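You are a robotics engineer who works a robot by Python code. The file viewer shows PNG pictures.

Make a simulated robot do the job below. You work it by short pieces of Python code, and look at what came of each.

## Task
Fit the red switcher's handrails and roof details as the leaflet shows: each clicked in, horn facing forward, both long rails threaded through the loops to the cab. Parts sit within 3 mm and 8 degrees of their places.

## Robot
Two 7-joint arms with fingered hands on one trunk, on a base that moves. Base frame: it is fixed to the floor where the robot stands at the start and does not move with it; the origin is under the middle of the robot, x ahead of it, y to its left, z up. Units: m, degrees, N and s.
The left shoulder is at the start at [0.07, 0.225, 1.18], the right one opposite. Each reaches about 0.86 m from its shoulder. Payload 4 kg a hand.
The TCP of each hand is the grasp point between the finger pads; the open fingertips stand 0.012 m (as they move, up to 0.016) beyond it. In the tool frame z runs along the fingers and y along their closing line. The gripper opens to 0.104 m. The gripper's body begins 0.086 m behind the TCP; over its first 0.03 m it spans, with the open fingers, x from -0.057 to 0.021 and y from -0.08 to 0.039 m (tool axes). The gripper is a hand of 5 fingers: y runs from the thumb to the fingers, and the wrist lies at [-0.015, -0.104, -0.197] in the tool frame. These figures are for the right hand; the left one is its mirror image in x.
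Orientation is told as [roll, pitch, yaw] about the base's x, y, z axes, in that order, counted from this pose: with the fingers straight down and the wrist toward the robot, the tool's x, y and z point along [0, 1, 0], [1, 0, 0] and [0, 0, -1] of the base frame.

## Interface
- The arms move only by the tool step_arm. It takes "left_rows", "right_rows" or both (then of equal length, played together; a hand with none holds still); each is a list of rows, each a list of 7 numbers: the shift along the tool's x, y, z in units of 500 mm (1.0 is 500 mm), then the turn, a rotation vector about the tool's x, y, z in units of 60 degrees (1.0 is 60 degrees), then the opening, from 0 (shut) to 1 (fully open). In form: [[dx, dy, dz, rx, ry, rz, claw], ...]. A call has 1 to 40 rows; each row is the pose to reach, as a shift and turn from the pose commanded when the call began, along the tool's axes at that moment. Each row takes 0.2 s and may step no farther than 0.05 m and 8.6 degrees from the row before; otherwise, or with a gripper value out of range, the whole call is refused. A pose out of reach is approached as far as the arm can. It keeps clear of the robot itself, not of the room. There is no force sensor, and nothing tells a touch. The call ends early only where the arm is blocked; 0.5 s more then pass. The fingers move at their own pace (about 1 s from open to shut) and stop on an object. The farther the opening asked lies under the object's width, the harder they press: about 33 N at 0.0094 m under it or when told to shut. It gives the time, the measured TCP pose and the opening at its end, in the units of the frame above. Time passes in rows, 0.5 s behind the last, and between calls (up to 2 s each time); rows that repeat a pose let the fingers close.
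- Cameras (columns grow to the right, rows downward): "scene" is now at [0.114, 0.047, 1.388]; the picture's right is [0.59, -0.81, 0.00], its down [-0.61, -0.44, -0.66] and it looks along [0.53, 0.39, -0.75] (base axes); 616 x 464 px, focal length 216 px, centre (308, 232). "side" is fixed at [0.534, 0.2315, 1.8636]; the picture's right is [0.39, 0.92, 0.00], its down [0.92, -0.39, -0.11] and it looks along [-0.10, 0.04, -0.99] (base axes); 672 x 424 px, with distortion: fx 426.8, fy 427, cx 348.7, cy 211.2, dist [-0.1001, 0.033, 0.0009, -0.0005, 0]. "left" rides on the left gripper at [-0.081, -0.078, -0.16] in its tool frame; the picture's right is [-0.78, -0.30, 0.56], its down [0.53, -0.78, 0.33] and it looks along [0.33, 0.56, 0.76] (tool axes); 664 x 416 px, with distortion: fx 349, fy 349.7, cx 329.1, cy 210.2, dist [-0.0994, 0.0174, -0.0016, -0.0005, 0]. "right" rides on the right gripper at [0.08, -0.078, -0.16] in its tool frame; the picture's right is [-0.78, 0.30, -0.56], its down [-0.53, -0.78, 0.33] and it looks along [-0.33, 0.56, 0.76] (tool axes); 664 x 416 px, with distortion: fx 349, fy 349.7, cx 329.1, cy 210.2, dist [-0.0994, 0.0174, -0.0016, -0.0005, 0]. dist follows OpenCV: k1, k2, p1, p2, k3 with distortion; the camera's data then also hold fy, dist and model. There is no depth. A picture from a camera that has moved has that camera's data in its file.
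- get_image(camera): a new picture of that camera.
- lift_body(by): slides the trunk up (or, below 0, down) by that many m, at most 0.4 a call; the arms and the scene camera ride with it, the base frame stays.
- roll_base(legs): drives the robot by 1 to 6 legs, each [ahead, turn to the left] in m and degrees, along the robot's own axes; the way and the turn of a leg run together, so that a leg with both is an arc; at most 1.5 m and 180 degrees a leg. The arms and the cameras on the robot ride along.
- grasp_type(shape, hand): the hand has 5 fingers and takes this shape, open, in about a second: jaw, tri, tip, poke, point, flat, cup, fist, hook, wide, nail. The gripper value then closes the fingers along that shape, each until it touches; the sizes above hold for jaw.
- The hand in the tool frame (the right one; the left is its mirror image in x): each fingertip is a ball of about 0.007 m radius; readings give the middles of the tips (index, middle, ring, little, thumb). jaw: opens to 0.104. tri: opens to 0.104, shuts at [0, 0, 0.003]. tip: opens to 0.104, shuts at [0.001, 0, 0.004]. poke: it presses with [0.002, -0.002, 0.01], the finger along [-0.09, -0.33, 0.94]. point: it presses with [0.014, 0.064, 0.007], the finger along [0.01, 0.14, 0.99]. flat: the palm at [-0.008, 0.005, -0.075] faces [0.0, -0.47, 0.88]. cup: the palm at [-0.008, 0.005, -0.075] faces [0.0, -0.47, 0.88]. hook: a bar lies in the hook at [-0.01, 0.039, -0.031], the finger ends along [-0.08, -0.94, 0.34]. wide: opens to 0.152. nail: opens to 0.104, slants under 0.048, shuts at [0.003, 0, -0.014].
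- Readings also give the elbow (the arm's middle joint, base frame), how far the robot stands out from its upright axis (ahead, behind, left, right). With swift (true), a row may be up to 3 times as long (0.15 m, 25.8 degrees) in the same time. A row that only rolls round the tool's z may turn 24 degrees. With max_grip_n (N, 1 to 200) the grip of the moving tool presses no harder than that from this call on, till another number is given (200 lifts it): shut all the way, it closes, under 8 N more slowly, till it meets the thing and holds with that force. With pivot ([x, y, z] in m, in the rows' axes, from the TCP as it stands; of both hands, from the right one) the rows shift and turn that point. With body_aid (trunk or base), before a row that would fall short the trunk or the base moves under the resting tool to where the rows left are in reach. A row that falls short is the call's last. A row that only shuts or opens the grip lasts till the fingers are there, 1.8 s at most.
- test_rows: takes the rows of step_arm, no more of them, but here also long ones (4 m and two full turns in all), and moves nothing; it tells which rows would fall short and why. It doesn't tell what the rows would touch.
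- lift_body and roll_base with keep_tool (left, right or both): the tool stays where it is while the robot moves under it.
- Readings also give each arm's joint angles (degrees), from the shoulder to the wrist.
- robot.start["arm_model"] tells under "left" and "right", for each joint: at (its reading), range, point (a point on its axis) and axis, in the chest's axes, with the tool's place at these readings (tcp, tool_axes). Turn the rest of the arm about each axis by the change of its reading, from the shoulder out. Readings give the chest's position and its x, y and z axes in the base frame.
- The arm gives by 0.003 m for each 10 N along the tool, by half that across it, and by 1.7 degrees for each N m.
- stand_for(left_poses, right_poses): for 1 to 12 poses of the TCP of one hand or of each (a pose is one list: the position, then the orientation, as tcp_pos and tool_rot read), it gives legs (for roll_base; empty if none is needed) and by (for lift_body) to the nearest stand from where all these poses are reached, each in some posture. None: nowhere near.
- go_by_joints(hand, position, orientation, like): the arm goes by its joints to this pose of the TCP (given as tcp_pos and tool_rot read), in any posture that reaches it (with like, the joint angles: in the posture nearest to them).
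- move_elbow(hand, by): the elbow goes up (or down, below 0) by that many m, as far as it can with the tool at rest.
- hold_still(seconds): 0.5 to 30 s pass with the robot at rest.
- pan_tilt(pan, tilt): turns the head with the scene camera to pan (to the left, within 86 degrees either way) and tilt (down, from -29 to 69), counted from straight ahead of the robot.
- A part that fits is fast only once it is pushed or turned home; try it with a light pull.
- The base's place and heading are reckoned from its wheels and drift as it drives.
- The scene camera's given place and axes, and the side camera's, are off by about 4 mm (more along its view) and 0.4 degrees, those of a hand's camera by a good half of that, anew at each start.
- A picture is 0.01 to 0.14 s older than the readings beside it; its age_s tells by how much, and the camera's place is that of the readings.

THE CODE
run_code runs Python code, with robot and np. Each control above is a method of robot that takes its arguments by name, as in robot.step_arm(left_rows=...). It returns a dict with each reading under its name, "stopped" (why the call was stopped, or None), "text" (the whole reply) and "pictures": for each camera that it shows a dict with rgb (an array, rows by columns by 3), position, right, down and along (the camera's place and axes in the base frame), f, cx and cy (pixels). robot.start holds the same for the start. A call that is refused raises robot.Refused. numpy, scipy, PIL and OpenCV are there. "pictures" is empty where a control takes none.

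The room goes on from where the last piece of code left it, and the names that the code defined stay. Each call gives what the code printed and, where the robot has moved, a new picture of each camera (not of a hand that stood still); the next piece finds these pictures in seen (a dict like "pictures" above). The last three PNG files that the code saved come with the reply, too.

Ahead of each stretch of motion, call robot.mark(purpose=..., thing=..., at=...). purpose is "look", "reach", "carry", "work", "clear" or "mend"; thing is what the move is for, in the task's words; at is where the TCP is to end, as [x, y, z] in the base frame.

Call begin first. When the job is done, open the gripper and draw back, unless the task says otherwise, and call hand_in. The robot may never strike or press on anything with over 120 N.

Request:
begin()

```text
The code runs in /workdir/runs/start0.
time_s: 0.0
left_tcp_pos: [0.3411, 0.4864, 1.135]
left_tool_rot: [0.0, 0.0, 0.0]
left_gripper_width: 0.1035
left_shape: jaw
left_fingertips: [[-0.0059, 0.0579, 0.003], [0.0111, 0.0589, 0.0041], [0.0284, 0.06, 0.0], [0.0427, 0.0563, -0.0187], [-0.0006, -0.0589, 0.0022]]
left_joint angles: [64.3, 120.9, -45.6, 119.7, 108.4, -65.2, 6.7]
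left_elbow: [-0.063, 0.5166, 1.2601]
right_tcp_pos: [0.3736, 0.0124, 1.1548]
right_tool_rot: [0.0, 0.1, 0.0]
right_gripper_width: 0.1036
right_shape: jaw
right_fingertips: [[0.0061, 0.0582, 0.0029], [-0.0106, 0.0586, 0.0035], [-0.0283, 0.0592, 0.0008], [-0.0428, 0.0569, -0.0195], [0.0003, -0.0591, 0.0023]]
right_joint angles: [117.4, 16.7, -77.8, 122.3, -92.9, 102.9, -75.7]
right_elbow: [0.3512, -0.2991, 1.3298]
trunk travel left (down, up): [-0.675, 0.265]
robot x, y, heading: [0.0006, 0.0028, -0.0]
stands out: [0.449, 0.27, 0.585, 0.368]
chest position: [-0.0003, 0.0006, 1.181]
chest axes: [[1.0, 0.0, -0.0001], [0.0, 1.0, -0.0002], [0.0001, 0.0002, 1.0]]
head pan, tilt: [36.2, 48.6]
at 0 s; pictures: scene, right, left, side
```

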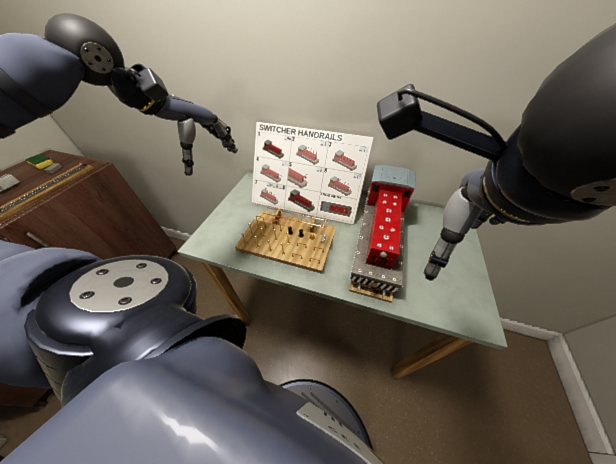

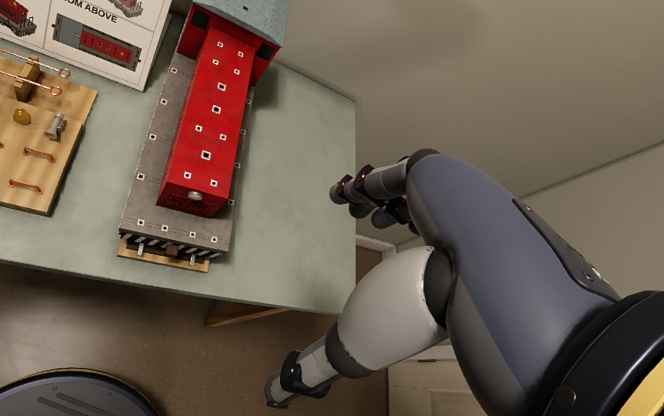

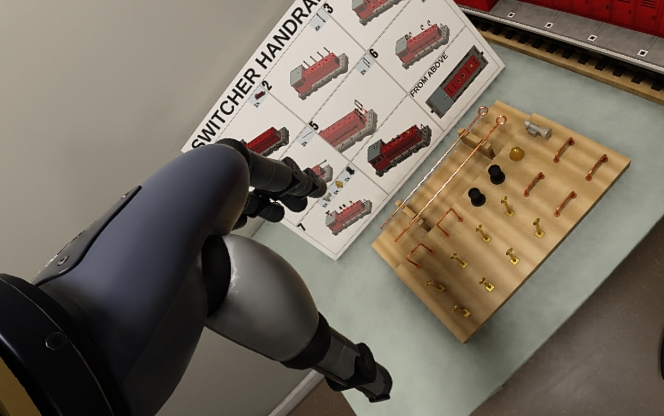

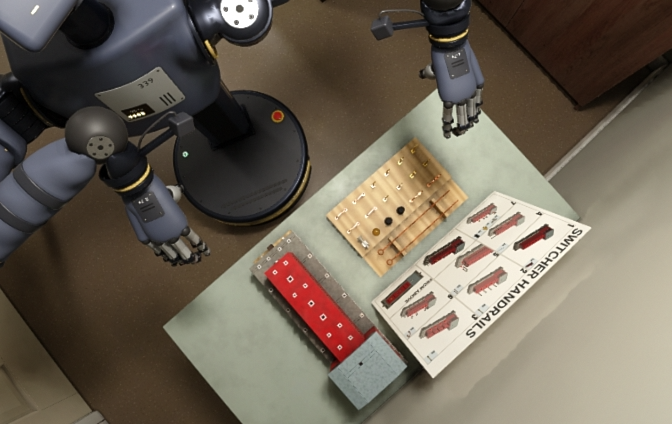

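```python
import cv2, json, os
from PIL import Image
print(os.getcwd(), os.listdir('.'))
st=robot.start
print(st.keys())
for k,v in st['pictures'].items():
    print(k,{a:(b if a!='rgb' else b.shape) for a,b in v.items()})
print(st['arm_model'])
def crop(img,x0,y0,x1,y1,s,name):
    c=img[y0:y1,x0:x1]
    c=cv2.resize(c,None,fx=s,fy=s,interpolation=cv2.INTER_CUBIC)
    Image.fromarray(c).save(name)
P=st['pictures']
crop(P['left']['rgb'],170,0,520,270,4,'a.png')
crop(P['side']['rgb'],360,180,600,390,5,'b.png')
crop(P['scene']['rgb'],220,110,430,310,5,'c.png')
```

```text
/workdir/runs/start0 ['now.json', '.link', '.new', '.mark', '.shown', 'printed.txt', 'pics']
dict_keys(['stopped', 'text', 'time_s', 'left_tcp_pos', 'left_tool_rot', 'left_gripper_width', 'left_shape', 'left_fingertips', 'left_joint angles', 'left_elbow', 'right_tcp_pos', 'right_tool_rot', 'right_gripper_width', 'right_shape', 'right_fingertips', 'right_joint angles', 'right_elbow', 'trunk travel left (down, up)', 'robot x, y, heading', 'stands out', 'chest position', 'chest axes', 'head pan, tilt', 'pictures', 'arm_model'])
scene {'position': array([0.114, 0.047, 1.388]), 'right': array([ 5.905e-01, -8.071e-01,  1.000e-04]), 'down': array([-0.6057, -0.4432, -0.6608]), 'along': array([ 0.5333,  0.3901, -0.7506]), 'f': 215.5, 'cx': 308.0, 'cy': 232.0, 'age_s': 0.051, 'rgb': (464, 616, 3)}
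right {'position': array([0.2945, 0.0917, 1.3159]), 'right': array([ 0.2962, -0.7773,  0.5551]), 'down': array([-0.7773, -0.5339, -0.3327]), 'along': array([ 0.555 , -0.333 , -0.7623]), 'f': 349.0, 'cx': 329.1, 'cy': 210.2, 'fy': 349.7, 'dist': array([-0.0994,  0.0174, -0.0016, -0.0005,  0.    ]), 'model': 'radial', 'age_s': 0.016, 'rgb': (416, 664, 3)}
left {'position': array([0.2623, 0.4068, 1.2954]), 'right': array([-0.2958, -0.7758, -0.5573]), 'down': array([-0.7768,  0.535 , -0.3323]), 'along': array([ 0.556 ,  0.3346, -0.7608]), 'f': 349.0, 'cx': 329.1, 'cy': 210.2, 'fy': 349.7, 'dist': array([-0.0994,  0.0174, -0.0016, -0.0005,  0.    ]), 'model': 'radial', 'age_s': 0.023, 'rgb': (416, 664, 3)}
side {'position': array([0.534 , 0.2315, 1.8636]), 'right': array([0.3881, 0.9216, 0.    ]), 'down': array([ 0.9159, -0.3857, -0.1114]), 'along': array([-0.1027,  0.0433, -0.9938]), 'f': 426.8, 'cx': 348.7, 'cy': 211.2, 'fy': 427.0, 'dist': array([-0.1001,  0.033 ,  0.0009, -0.0005,  0.    ]), 'model': 'radial', 'age_s': 0.051, 'rgb': (424, 672, 3)}
{'left': {'at': [64.29, 120.95, -45.56, 119.67, 108.39, -65.16, 6.68], 'range': [[-66.0, 170.0], [-23.0, 147.0], [-147.0, 147.0], [2.0, 144.0], [-164.0, 164.0], [-115.0, 115.0], [-172.0, 172.0]], 'point': [[0.0699, 0.1548, 0.0001], [0.0699, 0.2248, 0.0001], [0.024, 0.3097, 0.0222], [-0.066, 0.5151, 0.0811], [0.0309, 0.5232, 0.1091], [0.236, 0.5009, 0.1527], [0.2691, 0.501, 0.1088]], 'axis': [[0.0, -1.0, -0.0002], [0.4337, -0.0002, 0.9011], [0.4634, -0.8576, -0.2232], [0.2314, 0.3603, -0.9037], [-0.9726, 0.1056, -0.207], [-0.0928, -0.9932, -0.0706], [-0.6019, -0.0005, 0.7986]], 'slides': [False, False, False, False, False, False, False], 'tcp': [0.3404, 0.4861, -0.0445], 'tool_axes': [[-0.0001, 1.0, 0.0006], [1.0, 0.0001, 0.0001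], [0.0001, 0.0006, -1.0]]}, 'right': {'at': [117.36, 16.68, -77.75, 122.33, -92.87, 102.87, -75.66], 'range': [[-66.0, 170.0], [-23.0, 147.0], [-147.0, 147.0], [2.0, 144.0], [-164.0, 164.0], [-115.0, 115.0], [-172.0, 172.0]], 'point': [[0.0699, -0.1552, 0.0], [0.0699, -0.2252, 0.0], [0.1541, -0.2537, 0.0436], [0.3536, -0.3013, 0.1517], [0.3372, -0.2024, 0.1658], [0.2683, -0.0033, 0.1727], [0.3014, -0.0033, 0.1288]], 'axis': [[0.0, -1.0, -0.0002], [0.4597, 0.0002, -0.8881], [0.8507, -0.2871, 0.4403], [-0.5033, -0.2034, 0.8399], [-0.3268, 0.9445, 0.0329], [-0.7737, -0.2474, -0.5832], [0.6019, 0.0002, -0.7986]], 'slides': [False, False, False, False, False, False, False], 'tcp': [0.3728, 0.0117, -0.0245], 'tool_axes': [[0.0, 1.0, 0.0003], [1.0, 0.0, 0.0001], [0.0001, 0.0003, -1.0]]}}
at 0 s; pictures: a.png, b.png, c.png
```

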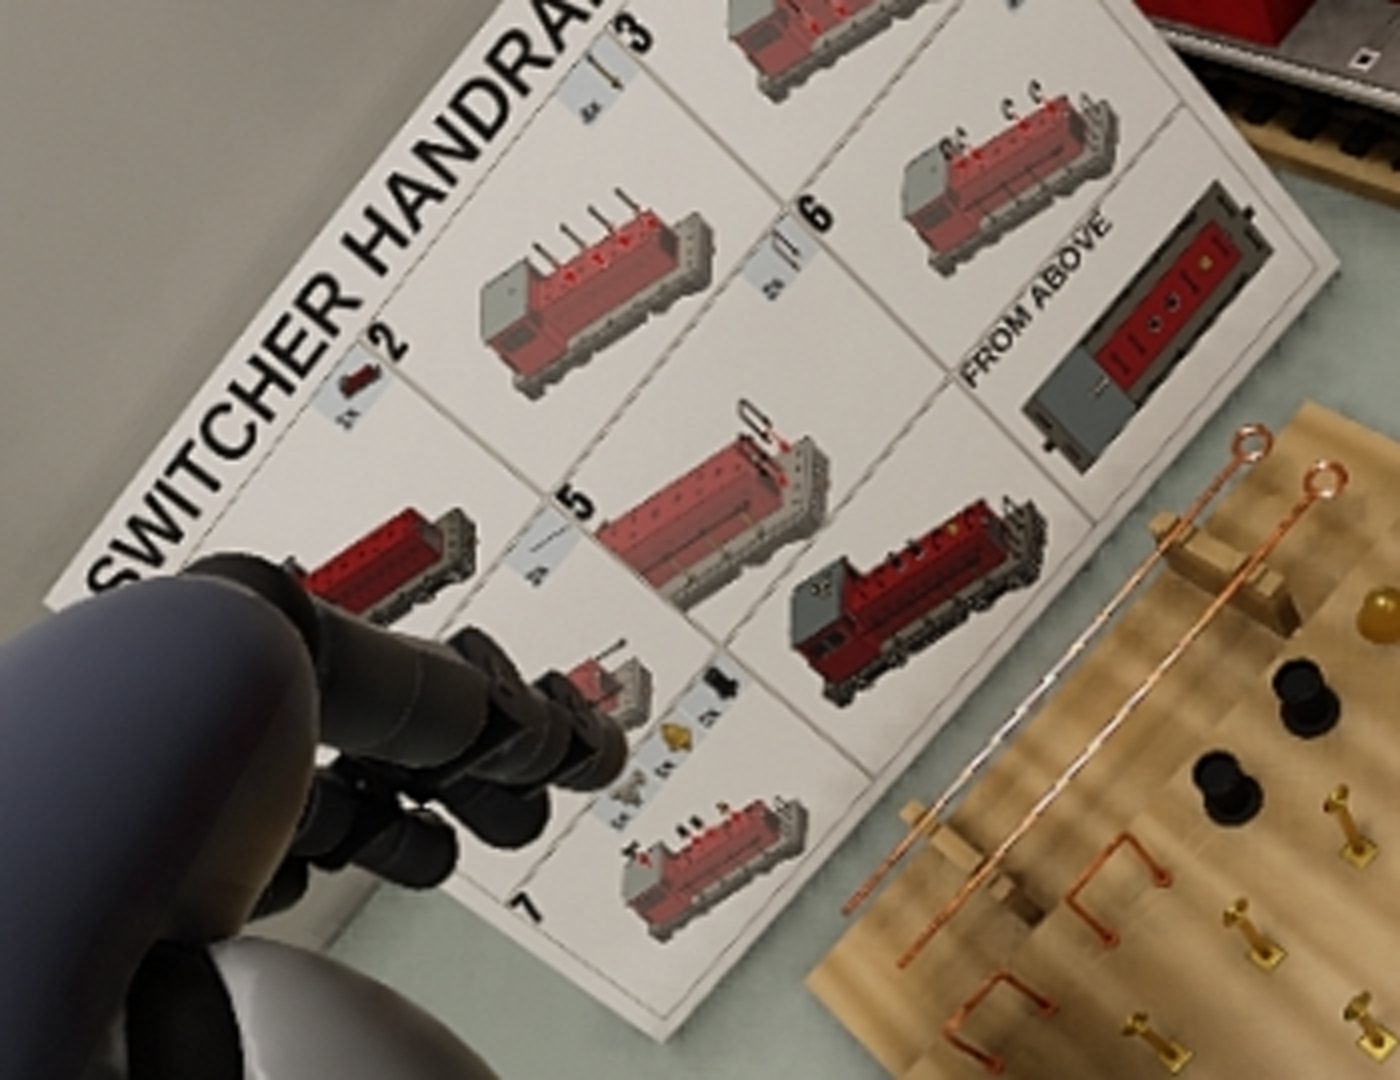

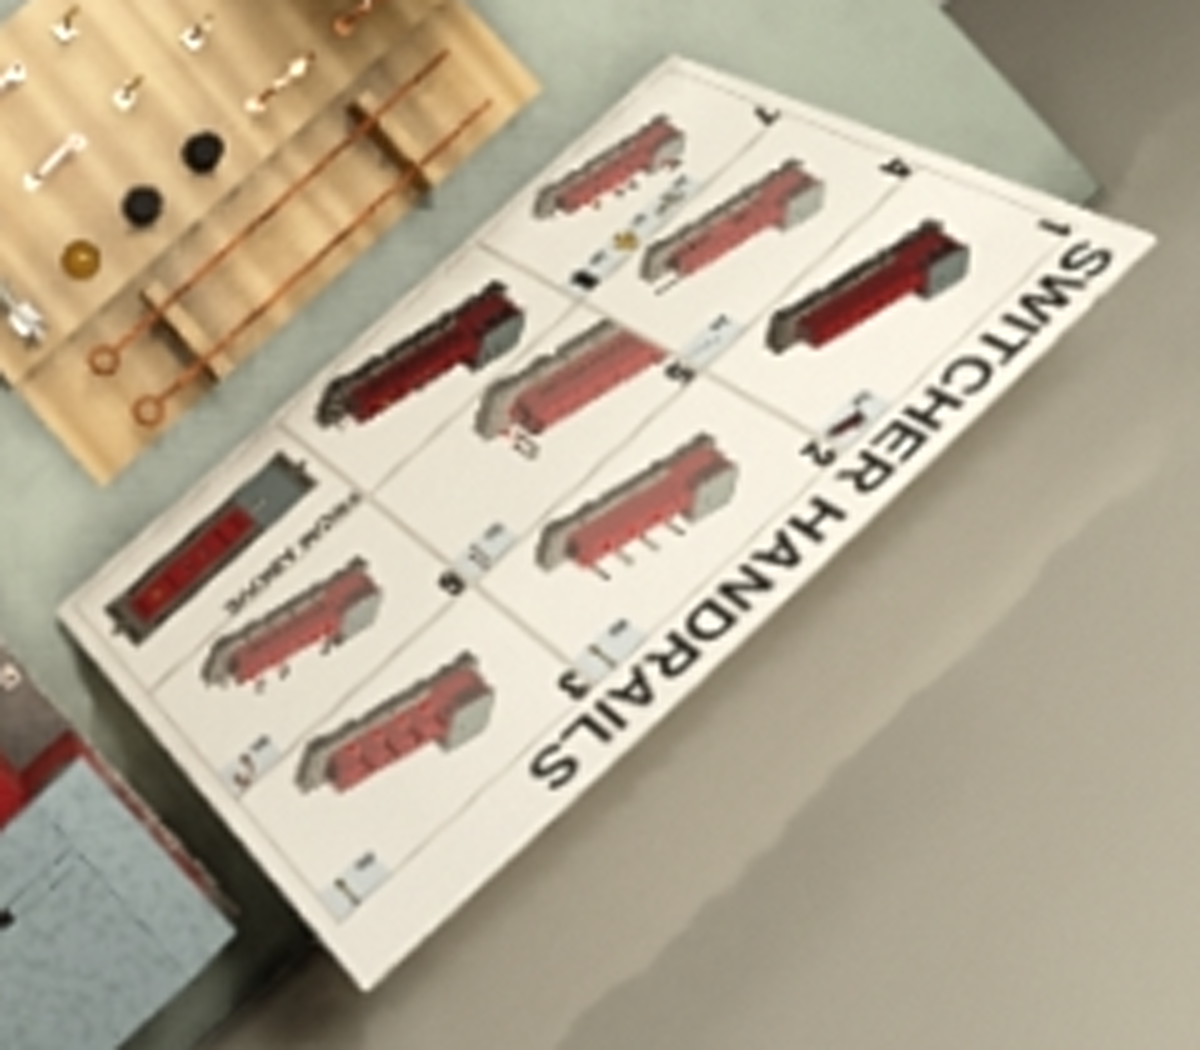

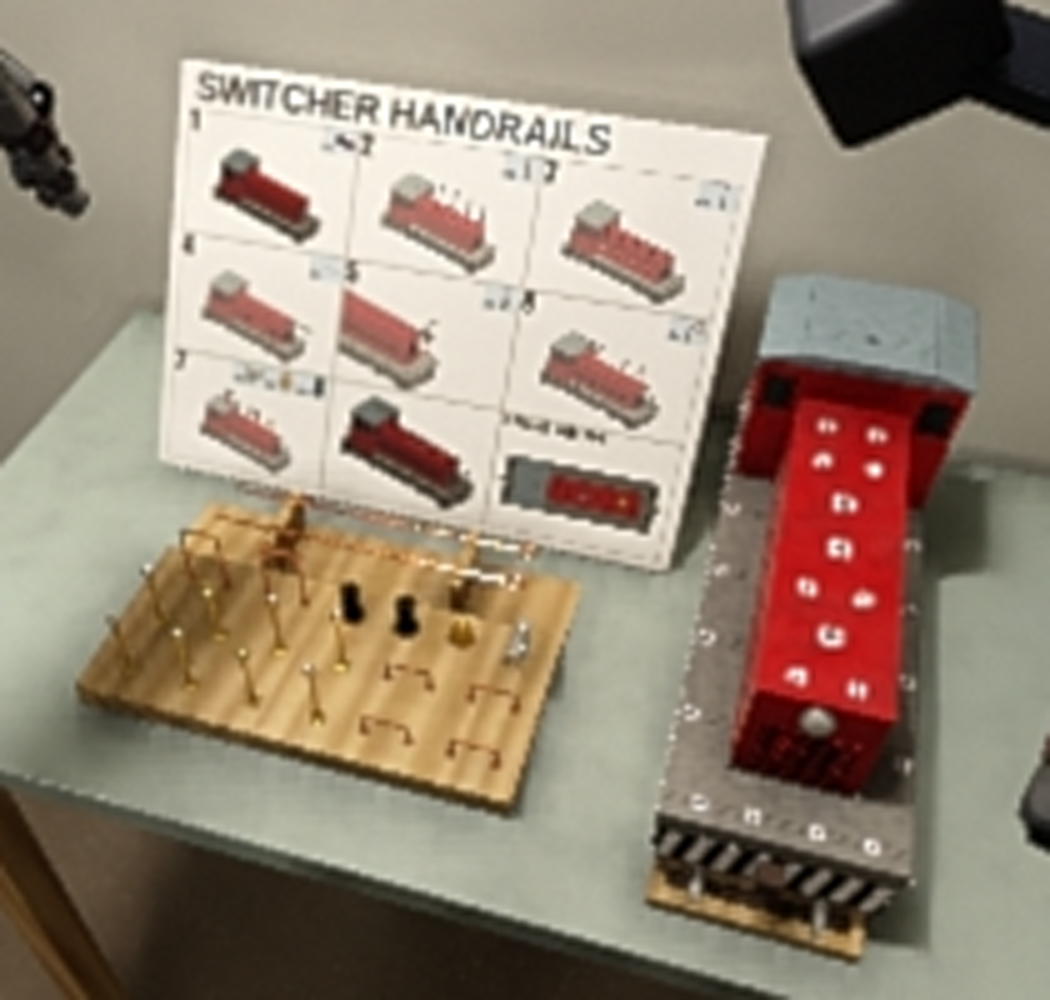

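```python
import time
def avg(cam,n=8):
    ims=[];
    for i in range(n):
        r=robot.get_image(camera=cam)
        p=r['pictures'][cam]
        ims.append(p['rgb'].astype(np.float32))
    q=dict(p); q['rgb']=np.clip(np.mean(ims,0)+.5,0,255).astype(np.uint8); q['f32']=np.mean(ims,0); q['sd']=np.std(ims,0).mean()
    q['r']={k:v for k,v in r.items() if k!='pictures'}
    return q
t=time.time()
S0={c:avg(c) for c in ['side','scene','left','right']}
print(time.time()-t,[ (c,S0[c]['sd']) for c in S0], S0['right']['r'])
crop(S0['left']['rgb'],360,80,640,350,5,'a.png')
crop(S0['right']['rgb'],0,0,310,290,4,'b.png')
crop(S0['side']['rgb'],240,125,480,415,4,'c.png')
```

```text
17.571939945220947 [('side', np.float32(0.72048146)), ('scene', np.float32(0.6942991)), ('left', np.float32(2.7658224)), ('right', np.float32(4.109701))] {'stopped': None, 'text': 'taken', 'taken': ''}
at 0 s; pictures: a.png, b.png, c.png
```

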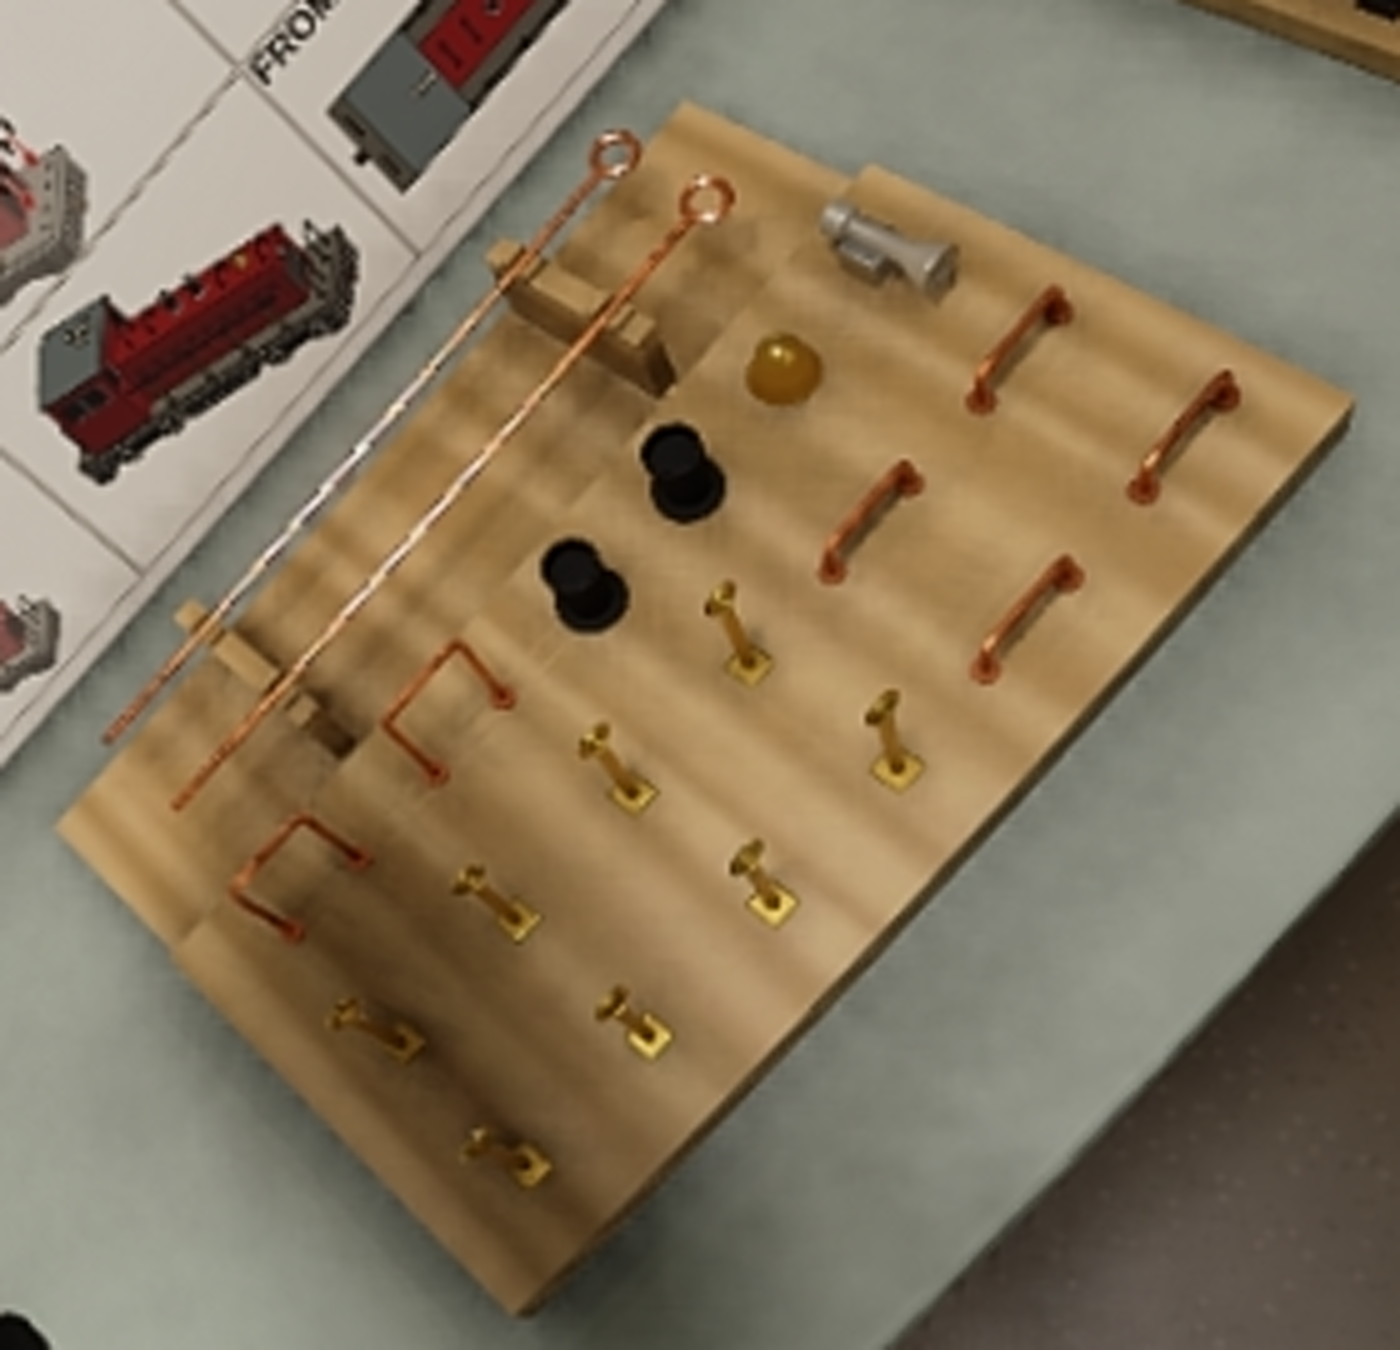

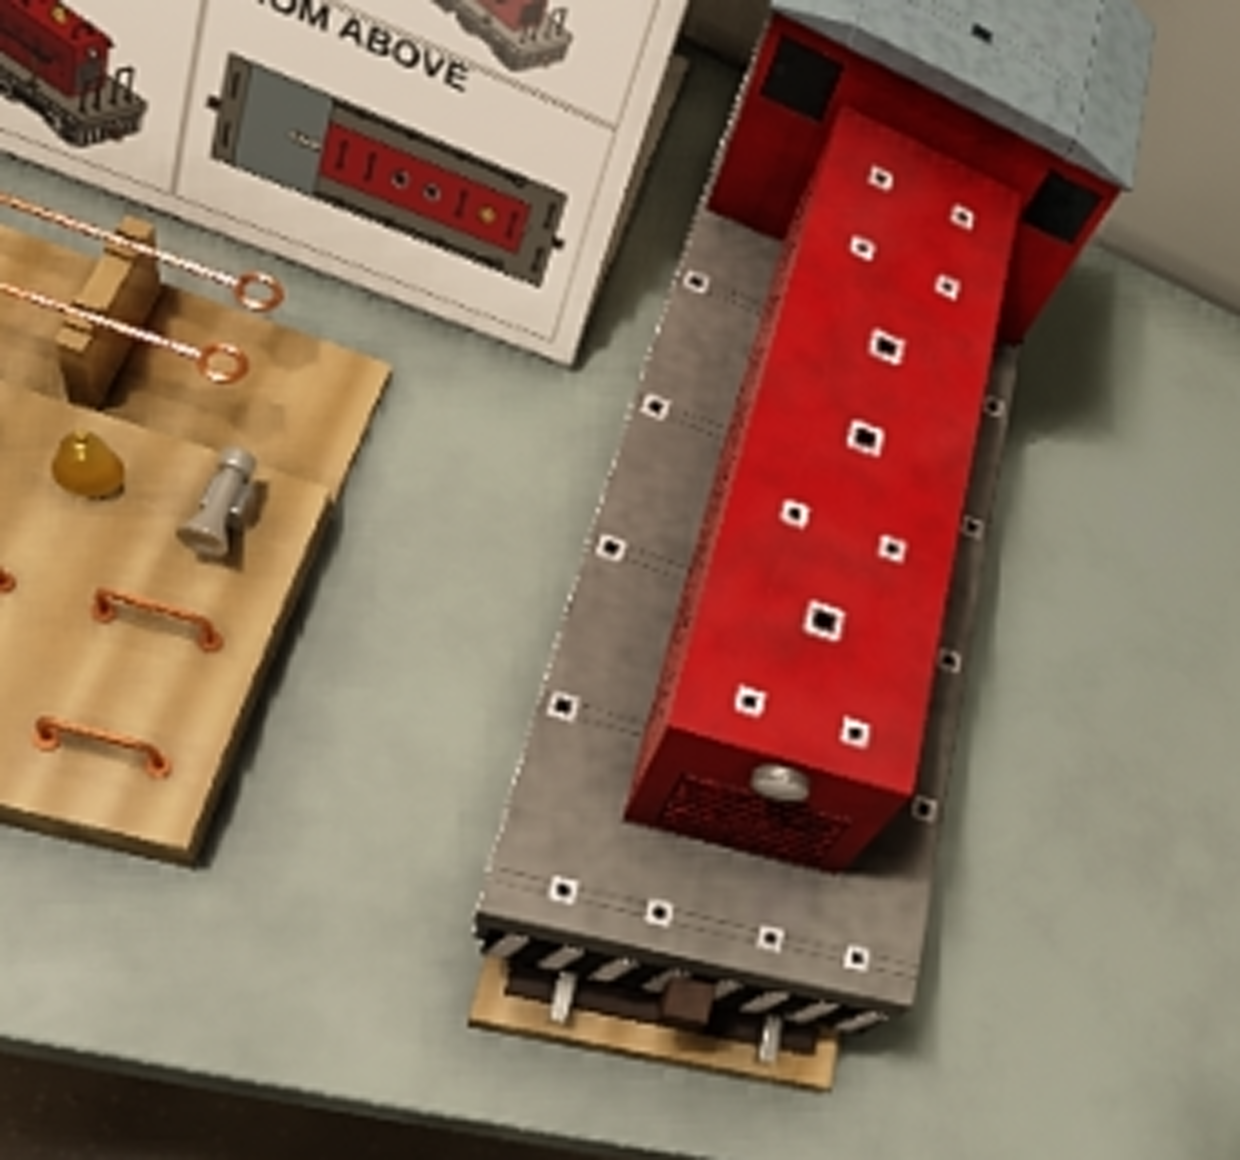

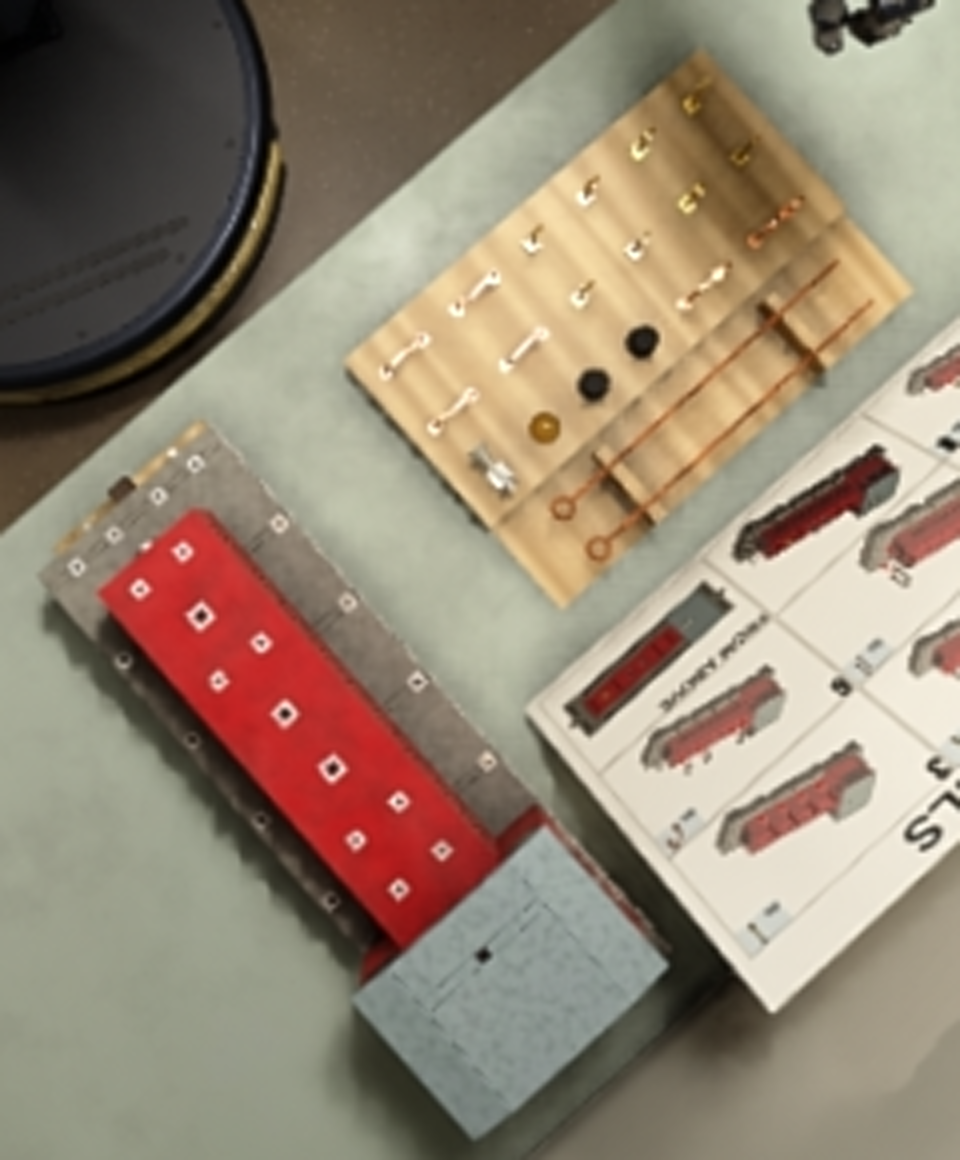

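```python
lib = r'''
import numpy as np, cv2
from PIL import Image
from scipy.spatial.transform import Rotation as Ro
from scipy.optimize import least_squares
def camR(p):
    R=np.array([p['right'],p['down'],p['along']],float)
    u,s,vt=np.linalg.svd(R); return u@vt   # world->cam
def camK(p):
    return np.array([[p['f'],0,p['cx']],[0,p.get('fy',p['f']),p['cy']],[0,0,1.]]), np.array(p.get('dist',np.zeros(5)),float)
def projc(p,Xc):
    K,d=camK(p); Xc=np.atleast_2d(Xc)
    x=Xc[:,0]/Xc[:,2]; y=Xc[:,1]/Xc[:,2]; r2=x*x+y*y
    k=1+d[0]*r2+d[1]*r2*r2+d[4]*r2**3
    xd=x*k+2*d[2]*x*y+d[3]*(r2+2*x*x); yd=y*k+d[2]*(r2+2*y*y)+2*d[3]*x*y
    return np.c_[K[0,0]*xd+K[0,2],K[1,1]*yd+K[1,2]]
def proj(p,X):
    X=np.atleast_2d(np.array(X,float))
    return projc(p,(X-np.array(p['position']))@camR(p).T)
def rayc(p,uv):
    K,d=camK(p)
    n=cv2.undistortPointsIter(np.array(uv,float).reshape(-1,1,2),K,d,None,None,(cv2.TERM_CRITERIA_COUNT|cv2.TERM_CRITERIA_EPS,50,1e-9)).reshape(-1,2)
    v=np.c_[n,np.ones(len(n))]; return v/np.linalg.norm(v,axis=1)[:,None]
def ray(p,uv):
    return rayc(p,uv)@camR(p)
def onz(p,uv,z):
    v=ray(p,uv); o=np.array(p['position']); t=(z-o[2])/v[:,2]; return o+v*t[:,None]
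def tri(obs):
    A=np.zeros((3,3)); b=np.zeros(3)
    for p,uv in obs:
        v=ray(p,uv)[0]; M=np.eye(3)-np.outer(v,v); A+=M; b+=M@np.array(p['position'])
    X=np.linalg.solve(A,b)
    return X,[np.round(proj(p,X)[0]-np.array(uv),2) for p,uv in obs]
def crop(img,x0,y0,x1,y1,s,name=None,pts=None,gam=1.0,grid=0):
    x0=int(x0);y0=int(y0);x1=int(x1);y1=int(y1)
    M=np.array([[s,0,-(x0-.5)*s-.5],[0,s,-(y0-.5)*s-.5]],float)
    c=cv2.warpAffine(np.asarray(img,np.float32),M,(int((x1-x0)*s),int((y1-y0)*s)),flags=cv2.INTER_CUBIC)
    c=np.clip(c,0,255)
    if gam!=1: c=255*(c/255)**gam
    c=np.ascontiguousarray(c.astype(np.uint8))
    if grid:
        for x in range((x0//grid+1)*grid,x1,grid):
            X=int((x-x0+.5)*s-.5); cv2.line(c,(X,0),(X,8),(0,255,255),1); cv2.putText(c,str(x),(X+2,20),0,.4,(0,255,255),1)
        for y in range((y0//grid+1)*grid,y1,grid):
            Y=int((y-y0+.5)*s-.5); cv2.line(c,(0,Y),(8,Y),(0,255,255),1); cv2.putText(c,str(y),(10,Y+4),0,.4,(0,255,255),1)
    if pts is not None:
        for u,v in np.atleast_2d(pts):
            if abs(u)>5000 or abs(v)>5000: continue
            X=(u-x0+.5)*s-.5; Y=(v-y0+.5)*s-.5
            cv2.circle(c,(int(X*16),int(Y*16)),24,(0,255,0),-1,cv2.LINE_AA,4)
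    if name: Image.fromarray(c).save(name)
    return c
def unc(X,Y,x0,y0,s):
    return [(X+.5)/s-.5+x0,(Y+.5)/s-.5+y0]
'''
open('lib.py','w').write(lib); exec(lib)
# coarse hole pixel positions (from the enlarged crops)
R_=lambda X,Y:unc(X,Y,0,0,4); S_=lambda X,Y:unc(X,Y,240,125,4); C_=lambda X,Y:unc(X,Y,220,110,5)
H={ # name: right, side, scene
'L1':(R_(563,706),S_(279,524),C_(692,712)),
'L2':(R_(611,547),S_(348,602),C_(707,636)),
'L3':(R_(655,406),S_(418,681),C_(720,569)),
'L4':(R_(696,281),S_(488,761),C_(733,509)),
'R1':(R_(924,808),S_(123,660),None),
'R2':(R_(949,660),S_(192,740),None),
'R3':(R_(972,526),S_(262,820),None),
'R4':(R_(993,406),S_(332,901),None),
'E1':(R_(563,889),S_(195,463),C_(700,803)),
'E2':(R_(659,912),S_(158,496),C_(753,816)),
'E3':(R_(770,938),S_(114,534),C_(817,832)),
'E4':(R_(857,958),S_(77,567),C_(872,846)),
'G1a':(R_(749,700),S_(182,551),C_(796,676)),
'G1b':(R_(855,732),S_(140,588),C_(857,689)),
'B':(R_(824,620),S_(200,616),C_(831,635)),
'G2a':(R_(795,513),S_(261,642),C_(807,587)),
'G2b':(R_(892,548),S_(218,680),C_(863,599)),
'S1':(R_(865,438),S_(285,713),C_(840,548)),
'S2':(R_(886,346),S_(332,768),C_(845,503)),
'G3a':(R_(862,247),S_(399,801),C_(823,460)),
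'G3b':(R_(947,286),S_(356,839),C_(874,469)),
'G4a':(R_(880,178),S_(442,850),C_(827,426)),
'G4b':(R_(962,216),S_(399,889),C_(877,435)),
'H':(R_(982,32),S_(484,955),C_(873,341))}
HW={}
for k,v in H.items():
    obs=[(S0[c],uv) for c,uv in zip(['right','side','scene'],v) if uv is not None]
    X,res=tri(obs); HW[k]=X; print(k,np.round(X,4),res)
```

```text
L1 [0.4914 0.1513 0.8855] [array([ 4.27, -0.06]), array([-0.28, -0.19]), array([-1.75, -0.1 ])]
L2 [0.5476 0.1705 0.8856] [array([3.89, 0.05]), array([-0.33, -0.09]), array([-1.7 , -0.04])]
L3 [0.6042 0.1899 0.8848] [array([3.57, 0.24]), array([-0.33, -0.02]), array([-1.62, -0.02])]
L4 [0.6611 0.2089 0.8841] [array([3.5 , 0.44]), array([-0.36,  0.04]), array([-1.65, -0.03])]
R1 [0.5286 0.0421 0.8812] [array([1.74, 0.61]), array([ 0.95, -0.58])]
R2 [0.5855 0.0613 0.8807] [array([1.55, 0.57]), array([ 0.88, -0.57])]
R3 [0.6423 0.0809 0.8808] [array([1.37, 0.52]), array([ 0.8 , -0.56])]
R4 [0.6993 0.1001 0.8802] [array([1.36, 0.54]), array([ 0.83, -0.61])]
E1 [0.4409 0.12   0.8852] [array([4.05, 0.41]), array([-0.25, -0.05]), array([-1.79, -0.36])]
E2 [0.45   0.0935 0.8851] [array([4.25, 0.21]), array([-0.17, -0.15]), array([-1.89, -0.26])]
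E3 [0.4605 0.0619 0.8856] [array([3.8 , 0.03]), array([-0.22, -0.07]), array([-1.92, -0.17])]
E4 [0.4697 0.0354 0.8851] [array([ 3.77, -0.05]), array([-0.15, -0.1 ]), array([-1.97, -0.09])]
G1a [0.4882 0.1046 0.9579] [array([3.98, 0.4 ]), array([-0.18, -0.07]), array([-1.8 , -0.14])]
G1b [0.4978 0.0766 0.9582] [array([3.75, 0.12]), array([-0.26,  0.01]), array([-1.92, -0.03])]
B [0.5234 0.1007 0.9582] [array([3.85, 0.05]), array([-0.13, -0.13]), array([-1.73,  0.07])]
G2a [0.5485 0.125  0.958 ] [array([3.56, 0.26]), array([-0.24, -0.02]), array([-1.68,  0.  ])]
G2b [0.5581 0.0969 0.9578] [array([3.45, 0.26]), array([-0.08, -0.08]), array([-1.63,  0.05])]
S1 [0.5875 0.1224 0.9573] [array([3.49, 0.15]), array([-0.25,  0.01]), array([-1.72,  0.11])]
S2 [0.6232 0.1344 0.958 ] [array([3.59, 0.17]), array([-0.19, -0.05]), array([-1.71,  0.17])]
G3a [0.6525 0.1601 0.9576] [array([3.38, 0.31]), array([-0.17, -0.04]), array([-1.57,  0.13])]
G3b [0.6619 0.1319 0.9578] [array([3.32, 0.07]), array([-0.17, -0.03]), array([-1.63,  0.25])]
G4a [0.6845 0.171  0.9574] [array([3.32, 0.19]), array([-0.16, -0.06]), array([-1.52,  0.21])]
G4b [0.6944 0.1427 0.9574] [array([3.34, 0.3 ]), array([-0.12, -0.04]), array([-1.63,  0.2 ])]
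H [0.7351 0.1721 0.9922] [array([3.02, 0.79]), array([-0.28,  0.16]), array([-1.63,  0.04])]
at 0 s; pictures: none, as the robot has not moved
```

```python
L_=lambda X,Y:unc(X,Y,170,0,4)
B_=lambda X,Y:unc(X,Y,360,180,5)
cor={'TL':[(S0['left'],L_(45,603)),(S0['side'],B_(1158,238)),(S0['scene'],C_(182,58))],
'TR':[(S0['side'],B_(365,992)),(S0['scene'],C_(770,135))],
'BR':[(S0['left'],L_(1338,262)),(S0['side'],B_(58,612)),(S0['scene'],C_(668,570)),(S0['right'],R_(572,366))],
'BL':[(S0['left'],L_(665,1042)),(S0['side'],B_(672,56)),(S0['scene'],C_(160,462))]}
CW={}
for k,o in cor.items():
    CW[k],r=tri(o); print(k,CW[k].round(4),r)
def rect(p,W=1500,Hh=1100,u0=0,u1=1,v0=0,v1=1):
    u,v=np.meshgrid(np.linspace(u0,u1,W),np.linspace(v0,v1,Hh))
    X=(CW['TL']*((1-u)*(1-v))[...,None]+CW['TR']*(u*(1-v))[...,None]+CW['BL']*((1-u)*v)[...,None]+CW['BR']*(u*v)[...,None]).reshape(-1,3)
    uv=proj(p,X).reshape(Hh,W,2).astype(np.float32)
    return np.clip(cv2.remap(p['f32'],uv[...,0],uv[...,1],cv2.INTER_LANCZOS4),0,255).astype(np.uint8)
print(np.linalg.norm(CW['TL']-CW['TR']),np.linalg.norm(CW['TL']-CW['BL']))
Image.fromarray(rect(S0['left'])).save('a.png');Image.fromarray(rect(S0['side'])).save('b.png');Image.fromarray(rect(S0['scene'])).save('c.png')
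```

```text
TL [0.6626 0.6858 1.0681] [array([ 2.46, -0.69]), array([0.49, 0.32]), array([-0.82, -0.55])]
TR [0.7943 0.286  1.0699] [array([-1.03,  1.03]), array([-0.84, -0.07])]
BR [0.6532 0.2421 0.8093] [array([ 2.71, -0.11]), array([0.49, 0.55]), array([-1.76,  0.1 ]), array([ 3.16, -1.06])]
BL [0.5224 0.6381 0.8065] [array([ 2.68, -0.52]), array([0.63, 0.87]), array([-1.06, -0.47])]
0.42097654896015707 0.30056841074528057
at 0 s; pictures: a.png, b.png, c.png
```

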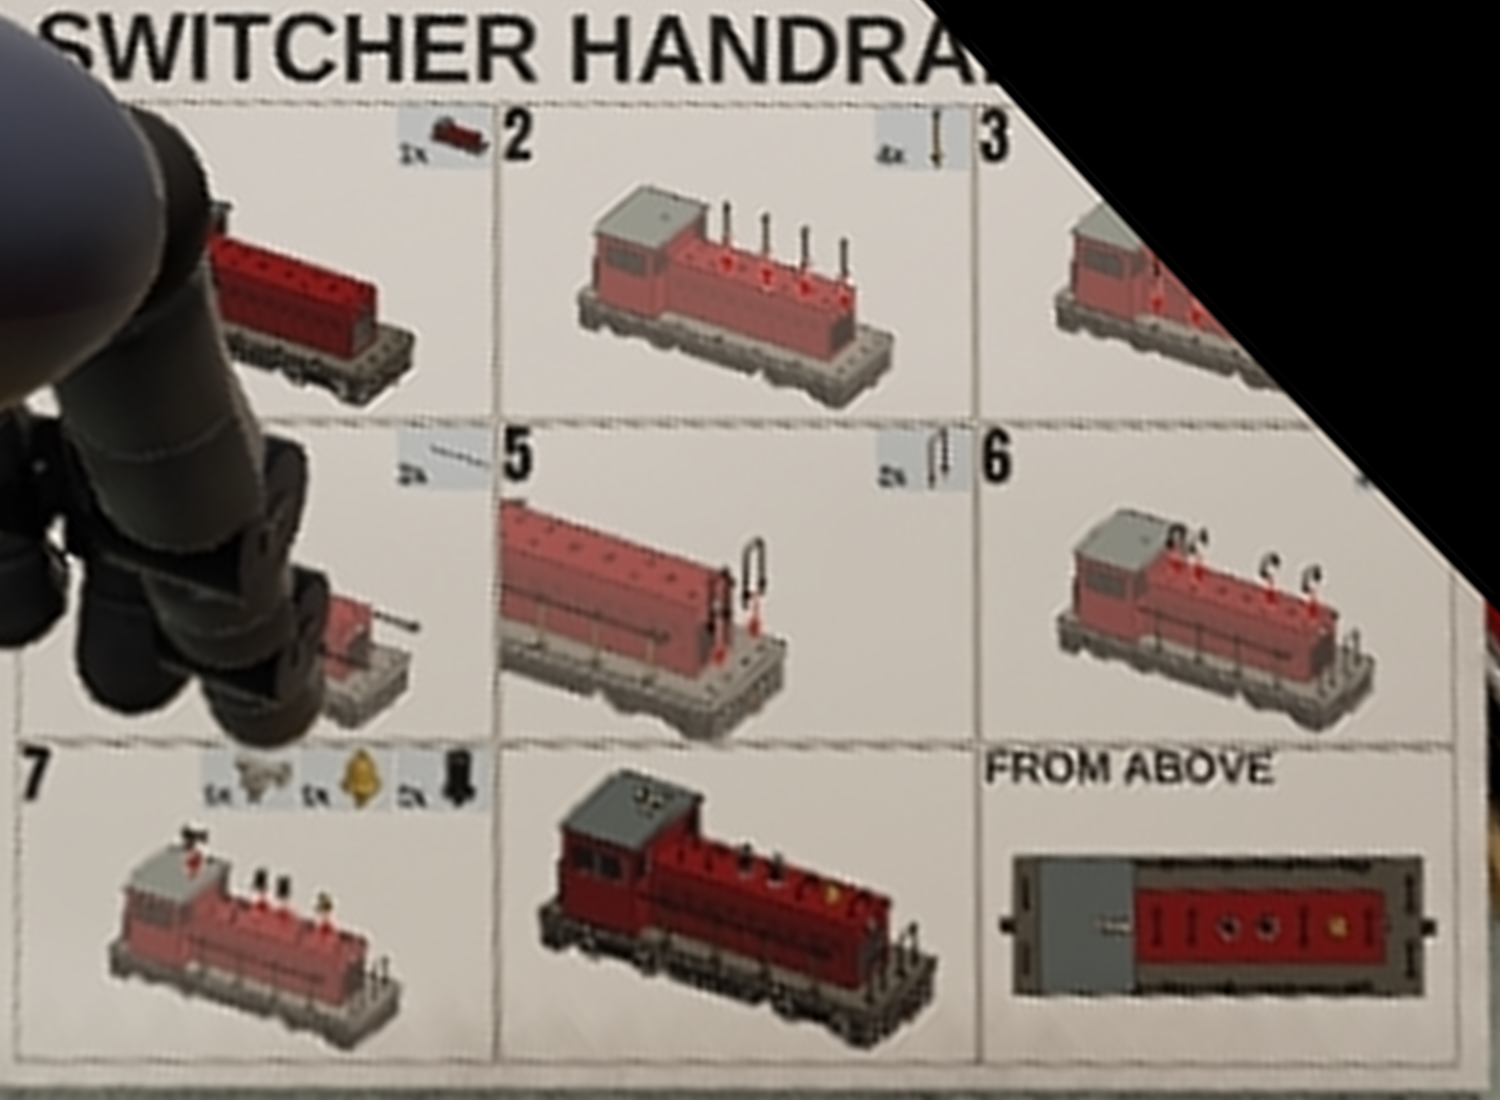

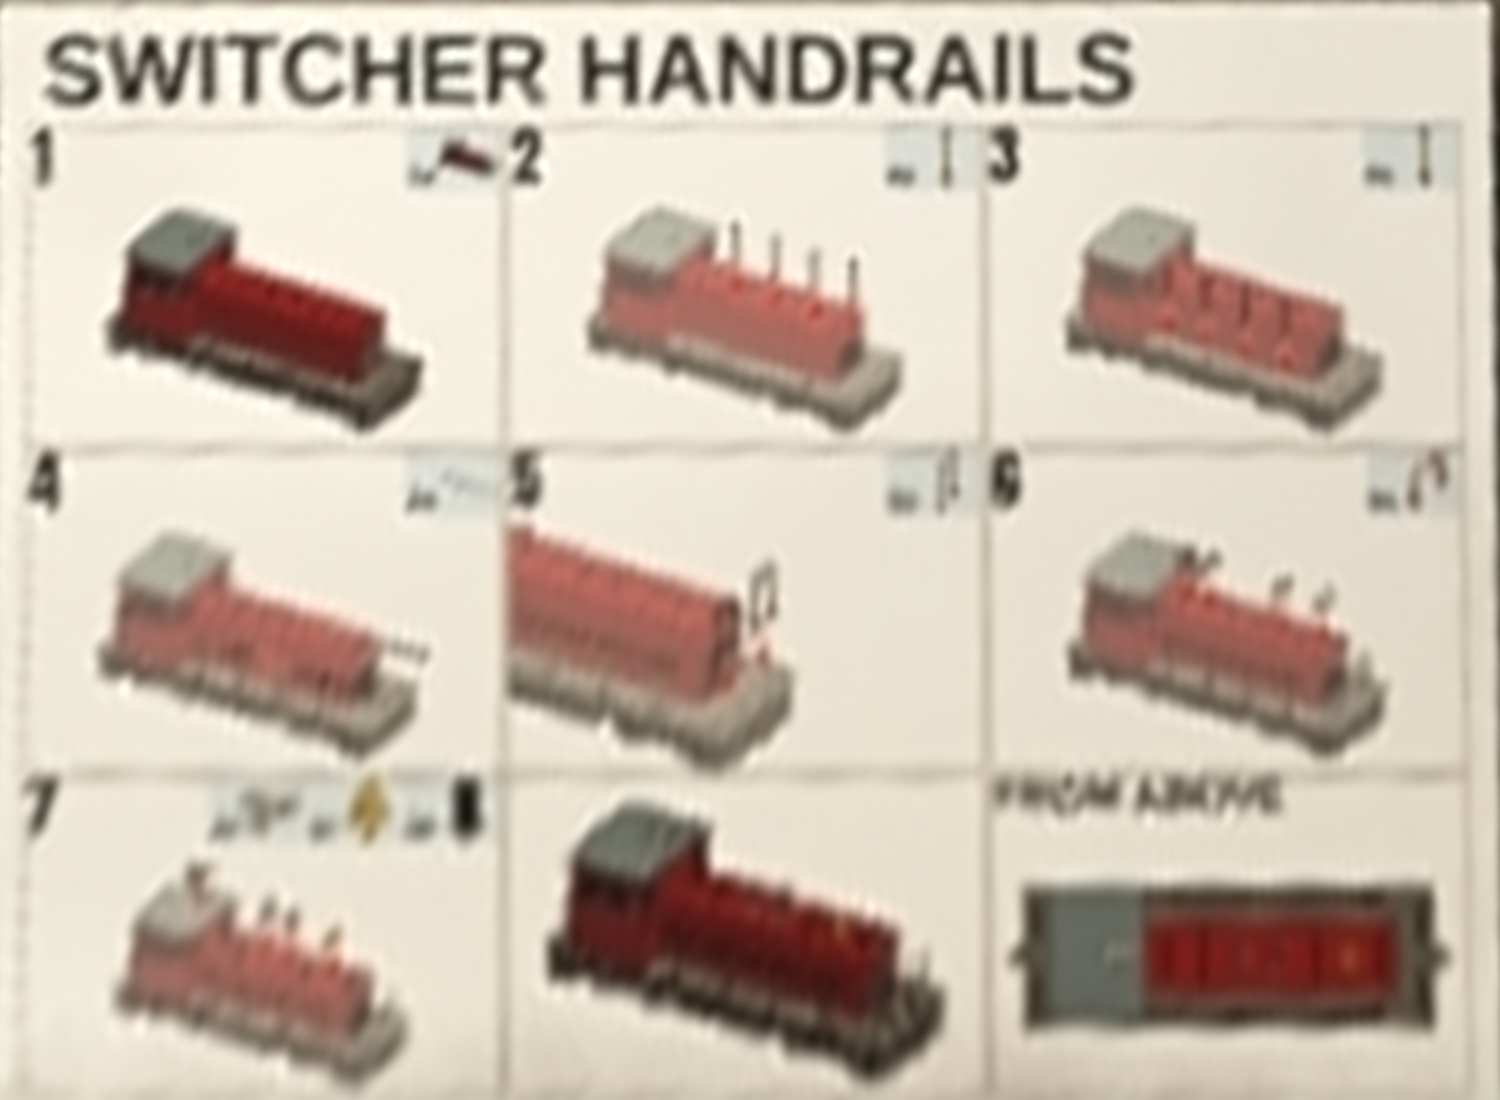

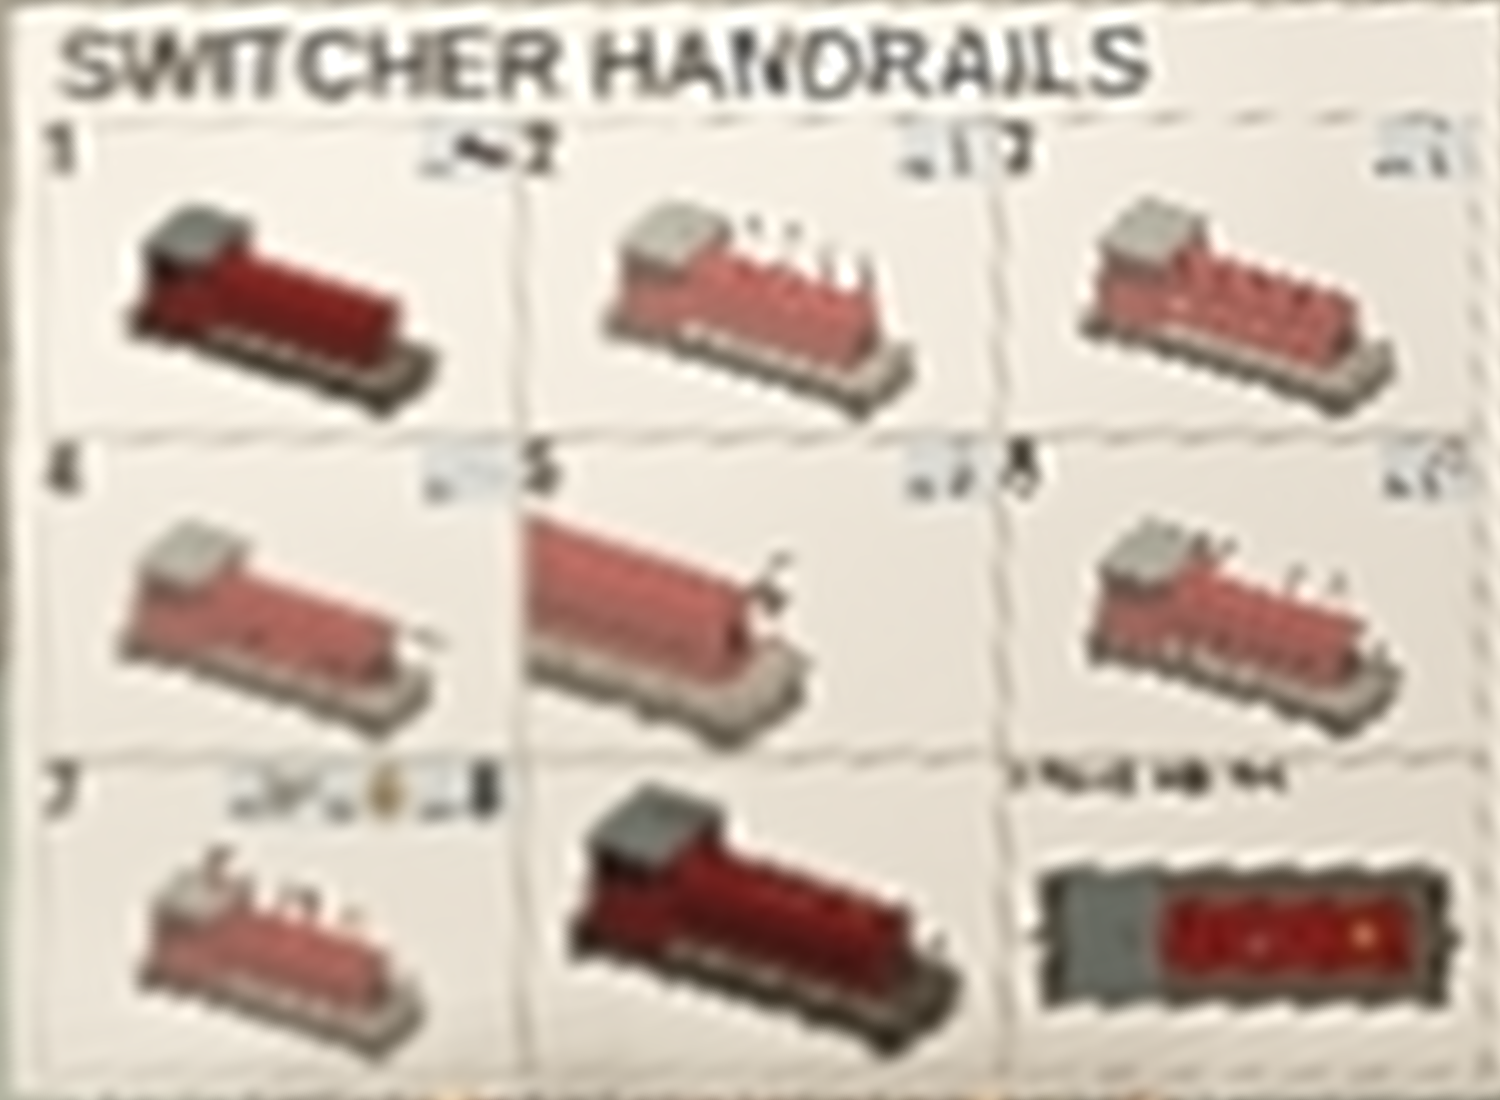

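```python
T_=lambda X,Y:unc(X,Y,360,80,5)
crop(S0['side']['f32'],320,130,475,285,9,'a.png',grid=10)
crop(S0['scene']['f32'],230,200,345,280,12,'b.png',grid=10)
crop(S0['left']['f32'],390,180,560,330,9,'c.png',grid=10)
```

```text
at 0 s; pictures: a.png, b.png, c.png
```

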